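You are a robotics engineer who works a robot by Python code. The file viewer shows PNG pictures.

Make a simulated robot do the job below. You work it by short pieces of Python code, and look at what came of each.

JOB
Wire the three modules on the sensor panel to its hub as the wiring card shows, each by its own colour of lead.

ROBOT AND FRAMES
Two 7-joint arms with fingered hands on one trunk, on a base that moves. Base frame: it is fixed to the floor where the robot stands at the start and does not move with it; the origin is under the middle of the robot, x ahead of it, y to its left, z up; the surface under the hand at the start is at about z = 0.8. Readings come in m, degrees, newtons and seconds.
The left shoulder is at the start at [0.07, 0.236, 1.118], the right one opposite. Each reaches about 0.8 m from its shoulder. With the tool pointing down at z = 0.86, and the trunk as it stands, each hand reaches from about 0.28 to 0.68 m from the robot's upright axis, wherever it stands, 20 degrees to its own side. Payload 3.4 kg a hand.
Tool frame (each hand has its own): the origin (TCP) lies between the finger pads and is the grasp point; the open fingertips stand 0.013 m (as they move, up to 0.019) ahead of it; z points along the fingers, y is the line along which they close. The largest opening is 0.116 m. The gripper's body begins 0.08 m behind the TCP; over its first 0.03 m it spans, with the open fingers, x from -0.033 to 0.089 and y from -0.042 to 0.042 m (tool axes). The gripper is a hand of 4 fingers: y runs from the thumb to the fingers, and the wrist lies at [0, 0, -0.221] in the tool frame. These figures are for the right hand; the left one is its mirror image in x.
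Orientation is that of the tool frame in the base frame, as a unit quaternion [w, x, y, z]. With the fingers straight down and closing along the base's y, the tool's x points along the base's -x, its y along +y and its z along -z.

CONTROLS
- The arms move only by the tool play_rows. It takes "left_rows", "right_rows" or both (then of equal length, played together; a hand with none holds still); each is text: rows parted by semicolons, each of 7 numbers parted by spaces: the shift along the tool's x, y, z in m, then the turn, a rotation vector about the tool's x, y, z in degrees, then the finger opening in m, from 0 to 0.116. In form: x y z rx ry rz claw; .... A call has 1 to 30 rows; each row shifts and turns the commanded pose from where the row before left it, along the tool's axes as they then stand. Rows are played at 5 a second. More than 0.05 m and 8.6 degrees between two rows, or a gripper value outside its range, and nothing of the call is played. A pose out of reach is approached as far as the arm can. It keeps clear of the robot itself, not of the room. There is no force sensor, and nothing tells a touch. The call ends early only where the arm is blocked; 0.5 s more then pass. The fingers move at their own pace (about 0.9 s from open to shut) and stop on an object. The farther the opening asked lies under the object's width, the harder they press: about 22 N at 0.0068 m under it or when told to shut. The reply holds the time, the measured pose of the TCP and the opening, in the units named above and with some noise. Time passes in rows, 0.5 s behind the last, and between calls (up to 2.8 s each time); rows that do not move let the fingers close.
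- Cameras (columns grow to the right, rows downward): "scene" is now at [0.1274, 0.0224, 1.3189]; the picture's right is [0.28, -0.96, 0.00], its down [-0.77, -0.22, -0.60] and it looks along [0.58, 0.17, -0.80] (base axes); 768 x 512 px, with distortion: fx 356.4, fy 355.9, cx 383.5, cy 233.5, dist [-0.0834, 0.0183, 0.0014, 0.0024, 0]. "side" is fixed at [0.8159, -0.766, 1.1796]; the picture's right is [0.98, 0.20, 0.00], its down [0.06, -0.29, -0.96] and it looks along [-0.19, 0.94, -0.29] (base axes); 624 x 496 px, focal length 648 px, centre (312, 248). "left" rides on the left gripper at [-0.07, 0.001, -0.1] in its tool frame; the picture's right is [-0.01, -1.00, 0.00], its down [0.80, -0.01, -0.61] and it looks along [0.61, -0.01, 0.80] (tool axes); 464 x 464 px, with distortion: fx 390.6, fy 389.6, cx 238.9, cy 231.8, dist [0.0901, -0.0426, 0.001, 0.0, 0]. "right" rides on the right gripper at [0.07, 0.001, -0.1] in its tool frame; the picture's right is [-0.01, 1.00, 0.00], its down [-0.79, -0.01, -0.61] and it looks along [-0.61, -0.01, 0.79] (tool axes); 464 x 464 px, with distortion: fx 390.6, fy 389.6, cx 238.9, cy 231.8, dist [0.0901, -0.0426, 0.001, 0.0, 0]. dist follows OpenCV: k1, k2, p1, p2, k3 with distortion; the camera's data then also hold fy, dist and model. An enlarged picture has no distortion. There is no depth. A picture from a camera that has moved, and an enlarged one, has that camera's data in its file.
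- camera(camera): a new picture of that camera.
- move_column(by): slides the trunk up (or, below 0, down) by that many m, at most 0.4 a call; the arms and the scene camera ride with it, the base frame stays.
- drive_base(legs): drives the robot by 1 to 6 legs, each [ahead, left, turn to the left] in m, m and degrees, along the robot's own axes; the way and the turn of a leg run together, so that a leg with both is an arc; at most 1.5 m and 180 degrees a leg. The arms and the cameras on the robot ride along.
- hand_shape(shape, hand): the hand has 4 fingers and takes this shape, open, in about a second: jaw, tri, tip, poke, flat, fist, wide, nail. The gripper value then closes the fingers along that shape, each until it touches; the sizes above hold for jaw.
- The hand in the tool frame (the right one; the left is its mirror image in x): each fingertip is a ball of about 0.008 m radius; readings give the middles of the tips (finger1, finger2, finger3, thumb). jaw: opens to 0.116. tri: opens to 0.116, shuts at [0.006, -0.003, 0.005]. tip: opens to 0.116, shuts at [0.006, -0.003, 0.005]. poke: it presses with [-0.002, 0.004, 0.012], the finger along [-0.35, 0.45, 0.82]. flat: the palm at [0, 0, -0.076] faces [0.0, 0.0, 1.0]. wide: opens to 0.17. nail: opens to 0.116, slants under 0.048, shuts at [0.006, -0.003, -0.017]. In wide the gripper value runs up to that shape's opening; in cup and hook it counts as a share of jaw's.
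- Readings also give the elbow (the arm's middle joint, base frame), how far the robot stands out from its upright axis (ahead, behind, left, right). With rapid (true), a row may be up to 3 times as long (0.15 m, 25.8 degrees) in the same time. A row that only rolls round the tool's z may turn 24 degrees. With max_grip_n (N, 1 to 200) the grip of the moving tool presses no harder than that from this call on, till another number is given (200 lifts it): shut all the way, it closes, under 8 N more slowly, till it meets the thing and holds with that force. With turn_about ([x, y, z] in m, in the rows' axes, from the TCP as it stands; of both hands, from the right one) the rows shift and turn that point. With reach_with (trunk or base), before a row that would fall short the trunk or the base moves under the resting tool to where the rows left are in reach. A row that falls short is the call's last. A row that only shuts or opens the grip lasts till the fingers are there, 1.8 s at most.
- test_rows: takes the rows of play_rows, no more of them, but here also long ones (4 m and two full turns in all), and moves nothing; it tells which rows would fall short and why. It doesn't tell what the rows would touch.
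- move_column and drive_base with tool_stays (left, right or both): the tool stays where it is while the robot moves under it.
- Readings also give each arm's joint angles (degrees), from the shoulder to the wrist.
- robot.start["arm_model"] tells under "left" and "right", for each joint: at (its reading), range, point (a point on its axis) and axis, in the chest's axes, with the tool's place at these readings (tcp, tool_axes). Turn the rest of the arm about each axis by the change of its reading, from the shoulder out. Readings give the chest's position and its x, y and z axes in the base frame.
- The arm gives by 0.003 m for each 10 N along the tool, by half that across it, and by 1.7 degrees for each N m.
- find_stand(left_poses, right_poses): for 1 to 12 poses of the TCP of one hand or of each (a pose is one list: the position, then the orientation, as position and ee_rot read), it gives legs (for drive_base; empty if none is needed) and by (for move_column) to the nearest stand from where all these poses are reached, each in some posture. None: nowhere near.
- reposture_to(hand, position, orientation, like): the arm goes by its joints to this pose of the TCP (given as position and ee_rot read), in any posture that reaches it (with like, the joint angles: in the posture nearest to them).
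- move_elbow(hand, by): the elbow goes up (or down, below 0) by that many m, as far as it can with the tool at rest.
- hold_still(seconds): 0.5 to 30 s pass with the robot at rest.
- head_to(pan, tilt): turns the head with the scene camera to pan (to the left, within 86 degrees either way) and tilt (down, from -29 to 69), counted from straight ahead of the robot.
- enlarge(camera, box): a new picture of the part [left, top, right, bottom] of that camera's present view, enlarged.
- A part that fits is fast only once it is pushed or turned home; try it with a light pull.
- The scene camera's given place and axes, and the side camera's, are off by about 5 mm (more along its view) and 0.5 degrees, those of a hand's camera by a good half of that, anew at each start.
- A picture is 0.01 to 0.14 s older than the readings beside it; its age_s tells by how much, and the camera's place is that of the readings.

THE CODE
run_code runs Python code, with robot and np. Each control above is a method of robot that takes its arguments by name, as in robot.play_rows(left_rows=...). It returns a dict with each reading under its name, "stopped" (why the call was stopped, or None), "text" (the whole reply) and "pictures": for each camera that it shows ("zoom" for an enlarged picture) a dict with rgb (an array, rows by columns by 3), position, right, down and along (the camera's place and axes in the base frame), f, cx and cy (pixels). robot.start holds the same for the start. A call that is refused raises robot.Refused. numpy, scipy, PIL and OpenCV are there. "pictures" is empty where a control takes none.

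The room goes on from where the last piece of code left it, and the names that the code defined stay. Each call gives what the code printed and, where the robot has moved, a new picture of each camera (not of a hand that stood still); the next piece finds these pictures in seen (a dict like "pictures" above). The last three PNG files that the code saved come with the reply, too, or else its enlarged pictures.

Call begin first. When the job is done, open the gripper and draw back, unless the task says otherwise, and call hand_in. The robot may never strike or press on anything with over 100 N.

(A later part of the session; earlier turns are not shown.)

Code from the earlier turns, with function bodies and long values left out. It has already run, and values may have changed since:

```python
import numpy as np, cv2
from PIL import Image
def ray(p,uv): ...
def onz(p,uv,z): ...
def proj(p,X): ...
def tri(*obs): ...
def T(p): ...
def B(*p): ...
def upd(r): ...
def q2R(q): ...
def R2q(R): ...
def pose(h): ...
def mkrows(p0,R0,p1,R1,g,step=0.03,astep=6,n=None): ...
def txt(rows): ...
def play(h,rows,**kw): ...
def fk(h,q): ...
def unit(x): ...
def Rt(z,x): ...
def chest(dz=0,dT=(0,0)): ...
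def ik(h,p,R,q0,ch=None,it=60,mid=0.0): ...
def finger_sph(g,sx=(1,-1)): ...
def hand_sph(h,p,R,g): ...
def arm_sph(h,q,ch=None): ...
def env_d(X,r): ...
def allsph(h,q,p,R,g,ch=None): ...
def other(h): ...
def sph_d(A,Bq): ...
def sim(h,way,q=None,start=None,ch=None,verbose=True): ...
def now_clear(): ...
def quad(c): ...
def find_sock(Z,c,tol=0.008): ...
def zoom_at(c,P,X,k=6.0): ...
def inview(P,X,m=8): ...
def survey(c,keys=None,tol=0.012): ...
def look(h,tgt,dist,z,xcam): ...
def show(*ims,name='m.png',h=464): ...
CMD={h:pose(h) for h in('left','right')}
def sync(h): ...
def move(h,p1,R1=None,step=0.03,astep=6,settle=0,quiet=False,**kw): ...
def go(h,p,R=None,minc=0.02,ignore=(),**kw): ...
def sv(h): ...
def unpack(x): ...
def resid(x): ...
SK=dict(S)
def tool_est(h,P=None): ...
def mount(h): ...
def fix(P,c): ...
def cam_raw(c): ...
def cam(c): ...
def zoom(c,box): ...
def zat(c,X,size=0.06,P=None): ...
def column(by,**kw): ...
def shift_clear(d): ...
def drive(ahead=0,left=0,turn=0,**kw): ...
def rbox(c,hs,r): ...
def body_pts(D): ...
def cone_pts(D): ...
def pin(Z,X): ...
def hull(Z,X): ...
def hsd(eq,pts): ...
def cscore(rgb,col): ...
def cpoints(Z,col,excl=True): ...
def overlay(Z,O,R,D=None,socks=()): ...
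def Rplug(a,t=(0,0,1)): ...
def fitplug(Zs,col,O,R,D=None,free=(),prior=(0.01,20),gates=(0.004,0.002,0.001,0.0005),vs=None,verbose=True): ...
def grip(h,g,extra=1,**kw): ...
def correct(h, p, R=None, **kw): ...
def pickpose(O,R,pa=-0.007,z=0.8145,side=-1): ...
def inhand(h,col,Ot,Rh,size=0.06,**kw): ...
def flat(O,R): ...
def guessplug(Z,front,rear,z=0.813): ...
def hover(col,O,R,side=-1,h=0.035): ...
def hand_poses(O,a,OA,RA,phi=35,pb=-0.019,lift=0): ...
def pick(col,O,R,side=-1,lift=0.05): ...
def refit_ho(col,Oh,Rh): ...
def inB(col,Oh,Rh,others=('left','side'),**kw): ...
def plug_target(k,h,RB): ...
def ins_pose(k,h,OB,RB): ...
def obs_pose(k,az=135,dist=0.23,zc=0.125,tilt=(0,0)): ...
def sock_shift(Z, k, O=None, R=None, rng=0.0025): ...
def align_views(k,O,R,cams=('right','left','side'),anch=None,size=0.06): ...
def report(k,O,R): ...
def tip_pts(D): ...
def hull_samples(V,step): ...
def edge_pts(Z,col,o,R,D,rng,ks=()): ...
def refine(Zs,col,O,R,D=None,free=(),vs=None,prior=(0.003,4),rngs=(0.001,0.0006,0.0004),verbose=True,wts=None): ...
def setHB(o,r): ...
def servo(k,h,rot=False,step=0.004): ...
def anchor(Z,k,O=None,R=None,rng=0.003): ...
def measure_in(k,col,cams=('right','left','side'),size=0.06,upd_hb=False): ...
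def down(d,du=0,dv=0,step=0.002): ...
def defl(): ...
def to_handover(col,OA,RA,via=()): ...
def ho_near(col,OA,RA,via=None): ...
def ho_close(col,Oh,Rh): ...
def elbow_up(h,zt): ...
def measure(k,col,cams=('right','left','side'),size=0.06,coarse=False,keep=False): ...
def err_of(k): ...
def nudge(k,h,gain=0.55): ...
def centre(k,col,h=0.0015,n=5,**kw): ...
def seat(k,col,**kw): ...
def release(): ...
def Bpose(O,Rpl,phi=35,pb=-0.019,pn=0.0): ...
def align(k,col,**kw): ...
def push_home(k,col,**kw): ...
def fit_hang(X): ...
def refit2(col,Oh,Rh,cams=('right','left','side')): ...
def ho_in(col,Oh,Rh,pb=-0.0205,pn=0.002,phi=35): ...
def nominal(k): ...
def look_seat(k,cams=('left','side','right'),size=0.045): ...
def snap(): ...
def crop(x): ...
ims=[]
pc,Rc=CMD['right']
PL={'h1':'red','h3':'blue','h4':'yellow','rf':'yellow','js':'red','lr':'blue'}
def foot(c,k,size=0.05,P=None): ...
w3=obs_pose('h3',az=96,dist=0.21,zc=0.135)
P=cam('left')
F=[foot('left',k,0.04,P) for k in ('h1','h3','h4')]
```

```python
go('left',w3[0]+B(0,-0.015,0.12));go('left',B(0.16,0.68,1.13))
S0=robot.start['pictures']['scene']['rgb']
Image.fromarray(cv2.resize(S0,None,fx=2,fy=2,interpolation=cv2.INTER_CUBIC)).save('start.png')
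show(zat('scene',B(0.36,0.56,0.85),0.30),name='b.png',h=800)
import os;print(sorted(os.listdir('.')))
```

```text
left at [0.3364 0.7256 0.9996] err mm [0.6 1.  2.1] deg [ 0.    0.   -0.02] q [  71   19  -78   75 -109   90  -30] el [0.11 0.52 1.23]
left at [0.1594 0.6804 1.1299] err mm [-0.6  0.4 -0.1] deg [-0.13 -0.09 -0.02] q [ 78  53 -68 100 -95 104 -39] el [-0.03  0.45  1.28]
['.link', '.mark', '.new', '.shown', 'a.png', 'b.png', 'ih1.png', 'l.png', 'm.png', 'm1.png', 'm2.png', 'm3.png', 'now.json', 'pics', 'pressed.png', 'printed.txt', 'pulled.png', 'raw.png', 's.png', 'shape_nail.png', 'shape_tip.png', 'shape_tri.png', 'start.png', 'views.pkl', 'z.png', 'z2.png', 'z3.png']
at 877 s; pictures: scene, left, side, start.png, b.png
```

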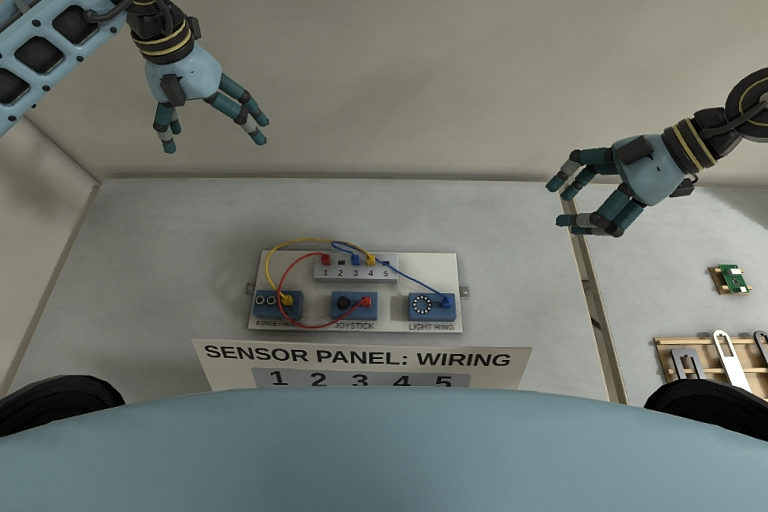

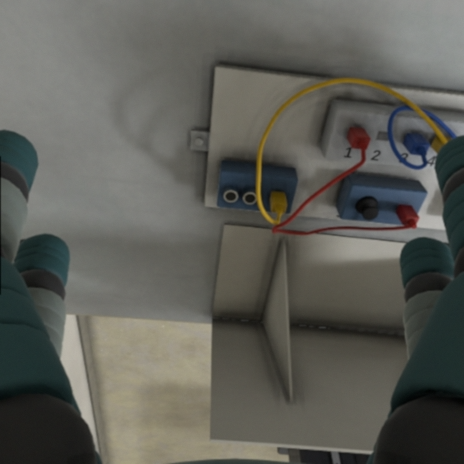

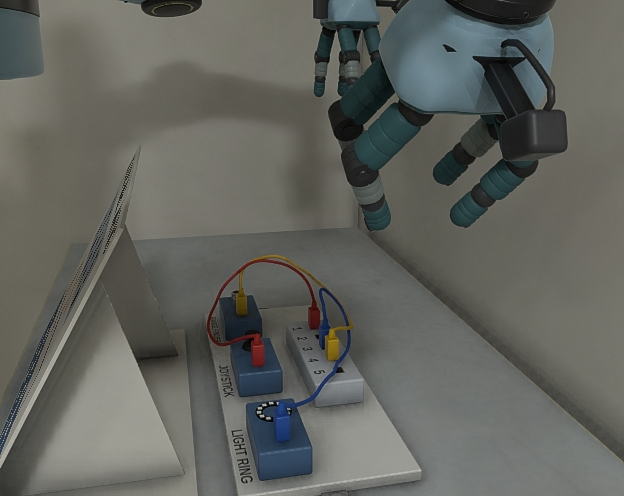

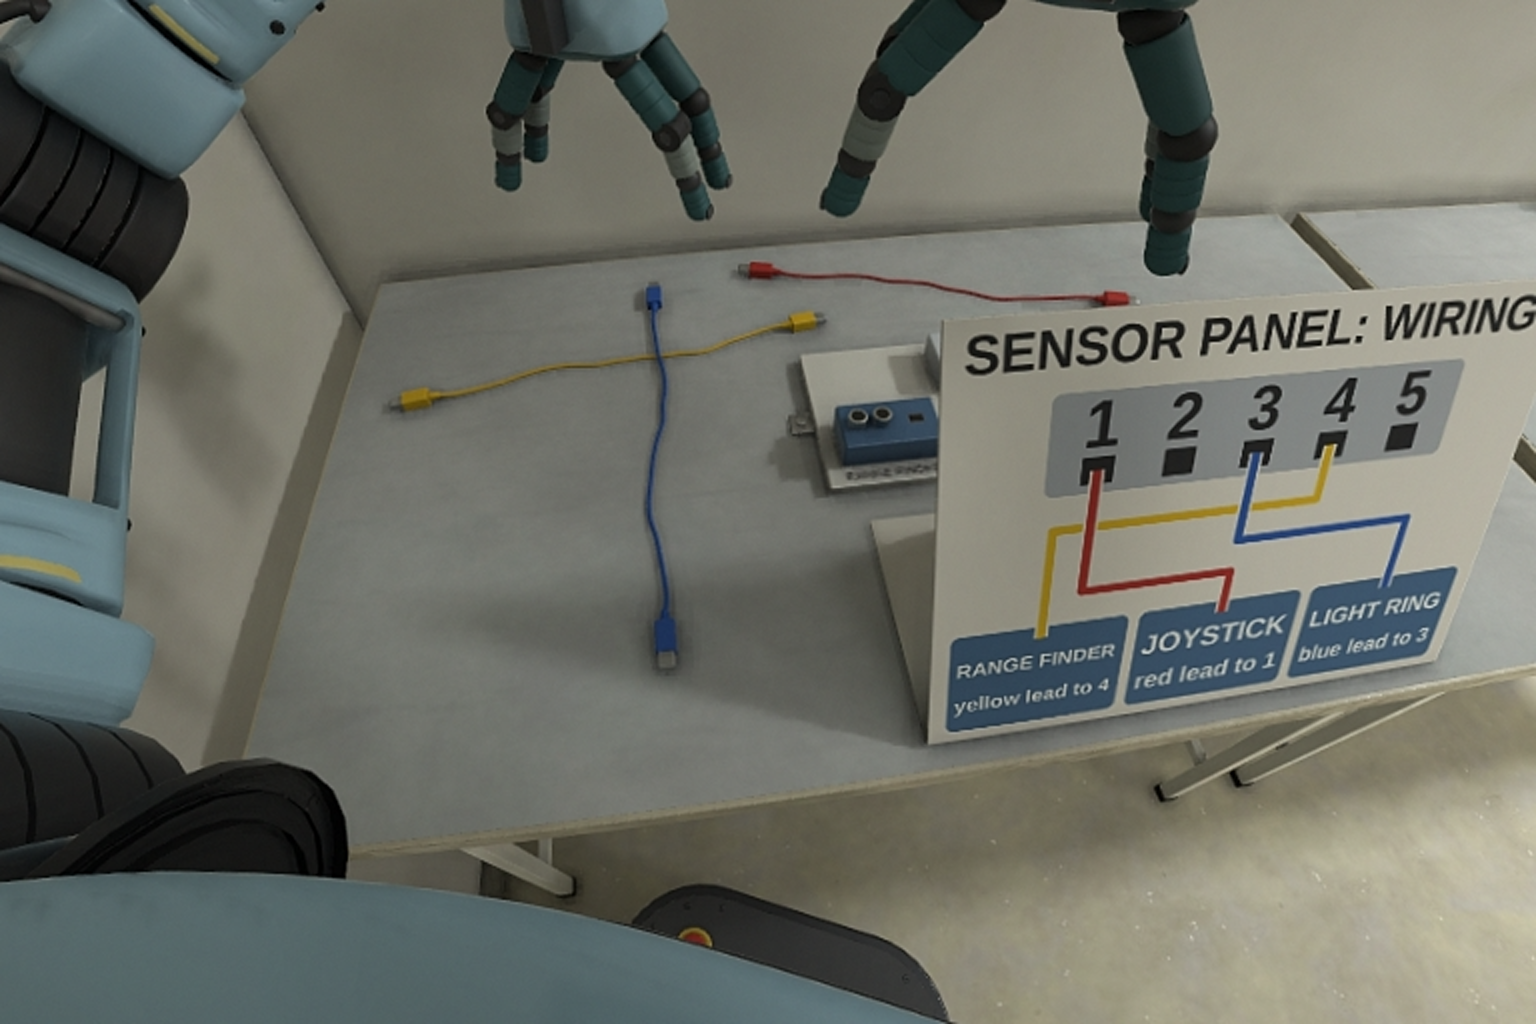

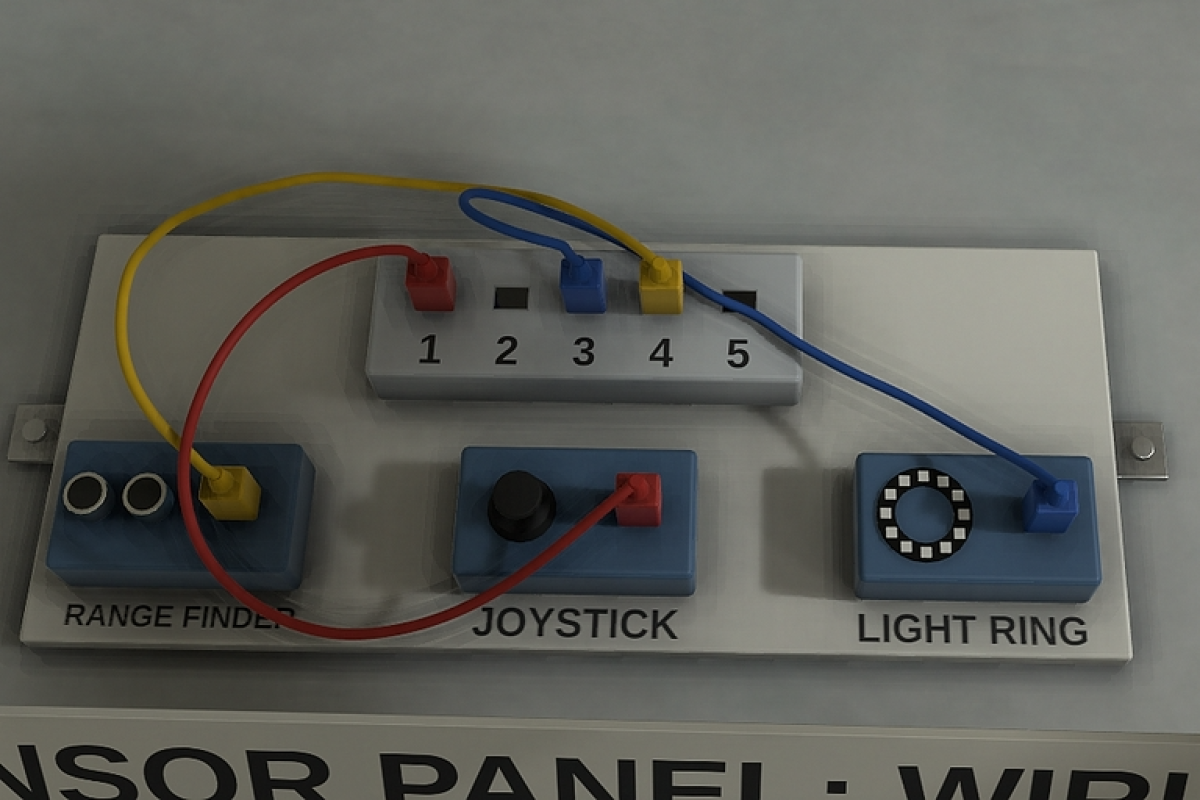

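```python
go('right',B(0.68,0.60,1.15));grip('right',0.116)
A=robot.start['pictures']['side']['rgb'];Bn=cam('side')['rgb']
ga=cv2.cvtColor(A,cv2.COLOR_RGB2GRAY).astype(float);gb=cv2.cvtColor(Bn,cv2.COLOR_RGB2GRAY).astype(float)
gb*=np.median(ga[300:,:])/np.median(gb[300:,:])
ov=np.clip(np.stack([ga,gb,gb],-1)*1.3,0,255).astype(np.uint8)
Image.fromarray(cv2.resize(ov[120:,:460],None,fx=3,fy=3,interpolation=cv2.INTER_CUBIC)).save('cmp.png')
now_clear()
```

```text
right at [0.6778 0.6007 1.1479] err mm [-2.2  0.7 -2.1] deg [-0.02 -0.08 -0.05] q [ 92  87 -89 113 -57  78  25] el [0.92 0.32 1.32]
right width 0.1152 [[0.0187, 0.066, 0.005], [-0.0193, 0.0662, 0.0048], [-0.0187, -0.0666, 0.0057], [0.0187, -0.0661, 0.0052]]
left {'back': 0.083, 'lwall': 0.289, 'card': 0.195, 'table': 0.317, 'panel': 0.277}
right {'back': 0.183, 'lwall': 0.964, 'card': 0.163, 'table': 0.324, 'panel': 0.32}
between 0.352
at 879 s; pictures: scene, right, side, cmp.png
```

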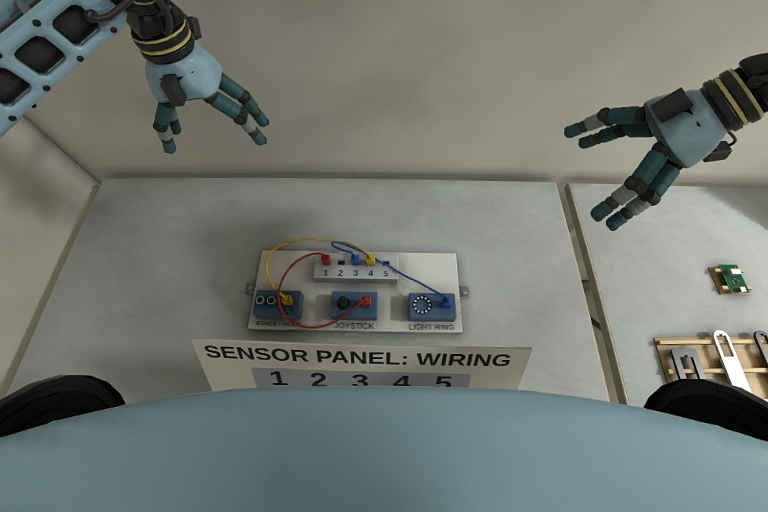

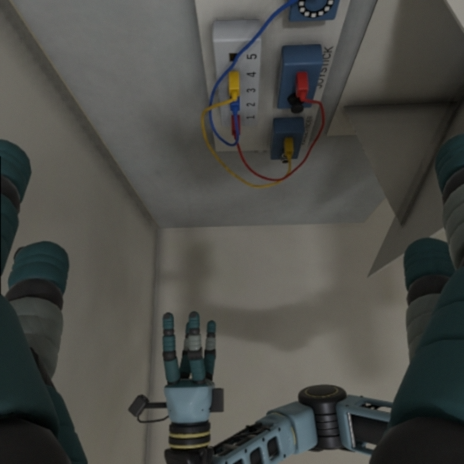

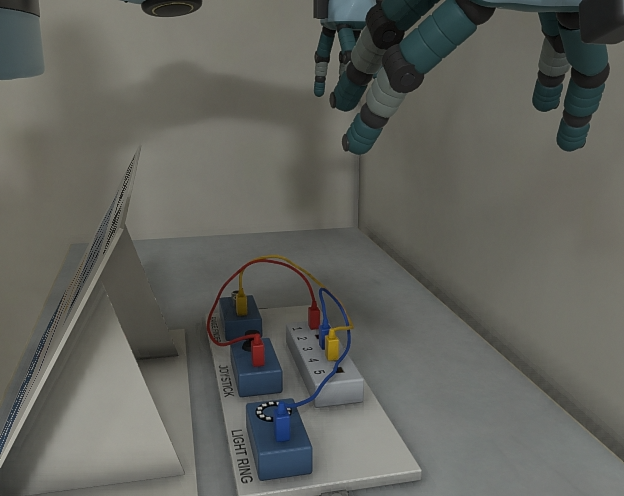

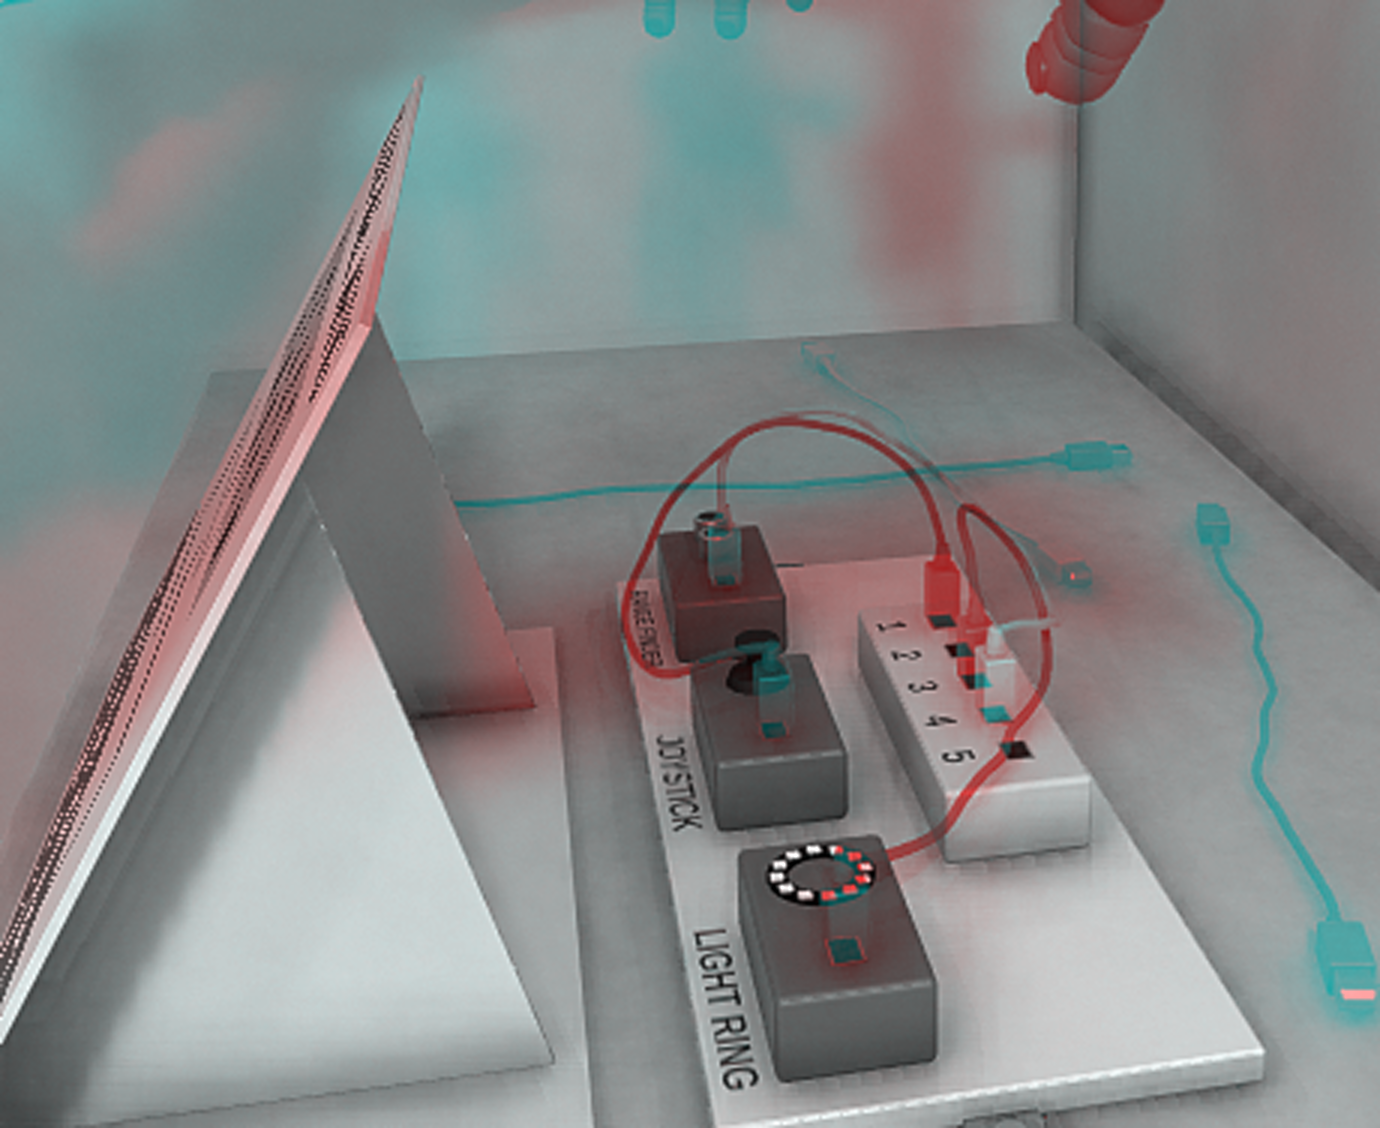

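```python
upd(robot.hold_still(seconds=5))
F=[foot('side',k,0.045) for k in PL]
show(*[f[1] for f in F[:3]],name='a.png',h=600);show(*[f[1] for f in F[3:]],name='b.png',h=600)
```

```text
at 884 s; pictures: scene, side, a.png, b.png
```

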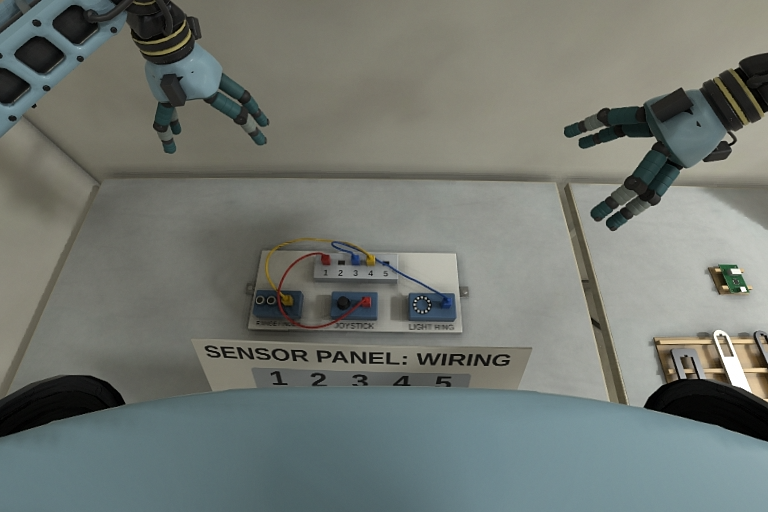

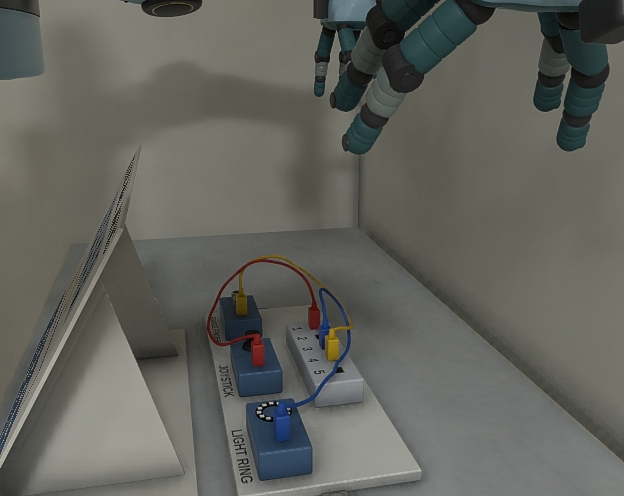

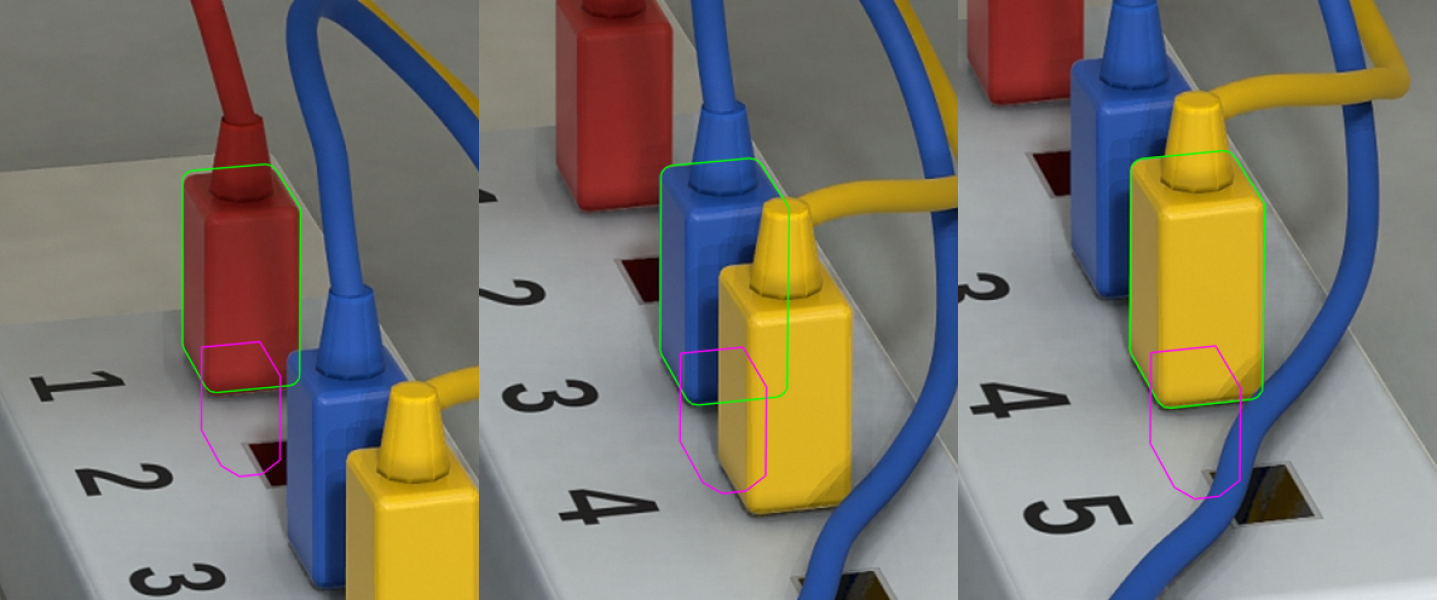

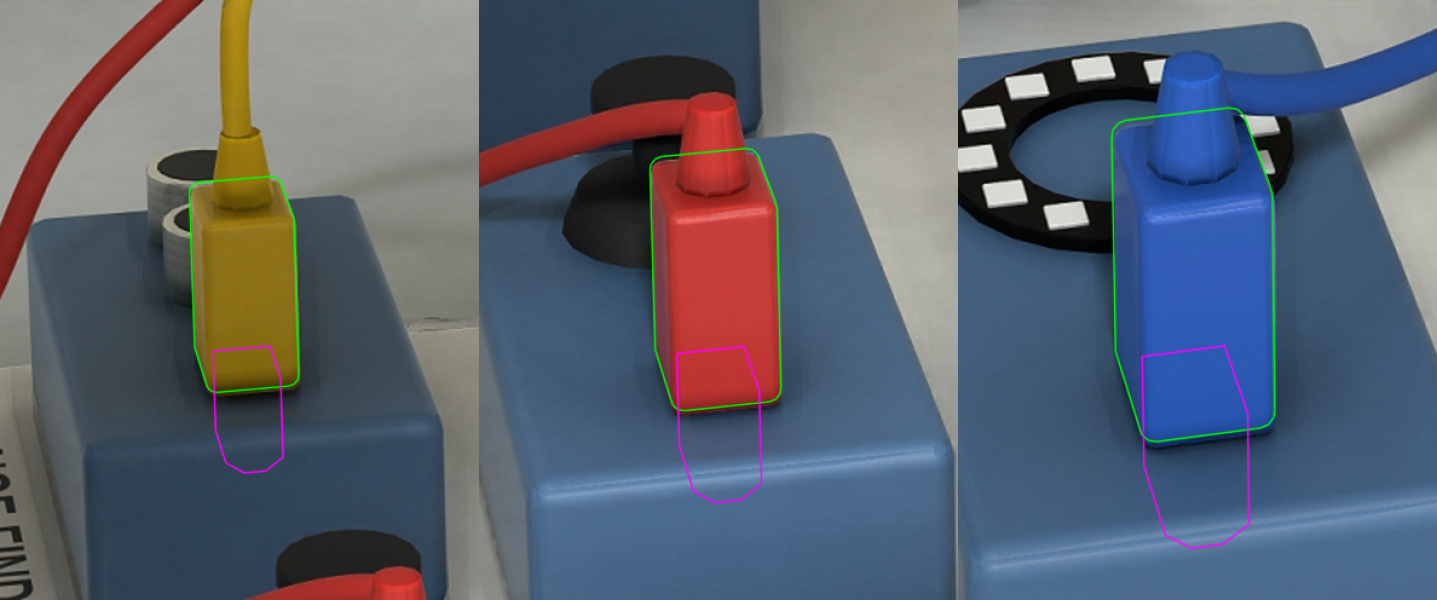

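Request:
hand_in()

```text
Handed in.
```

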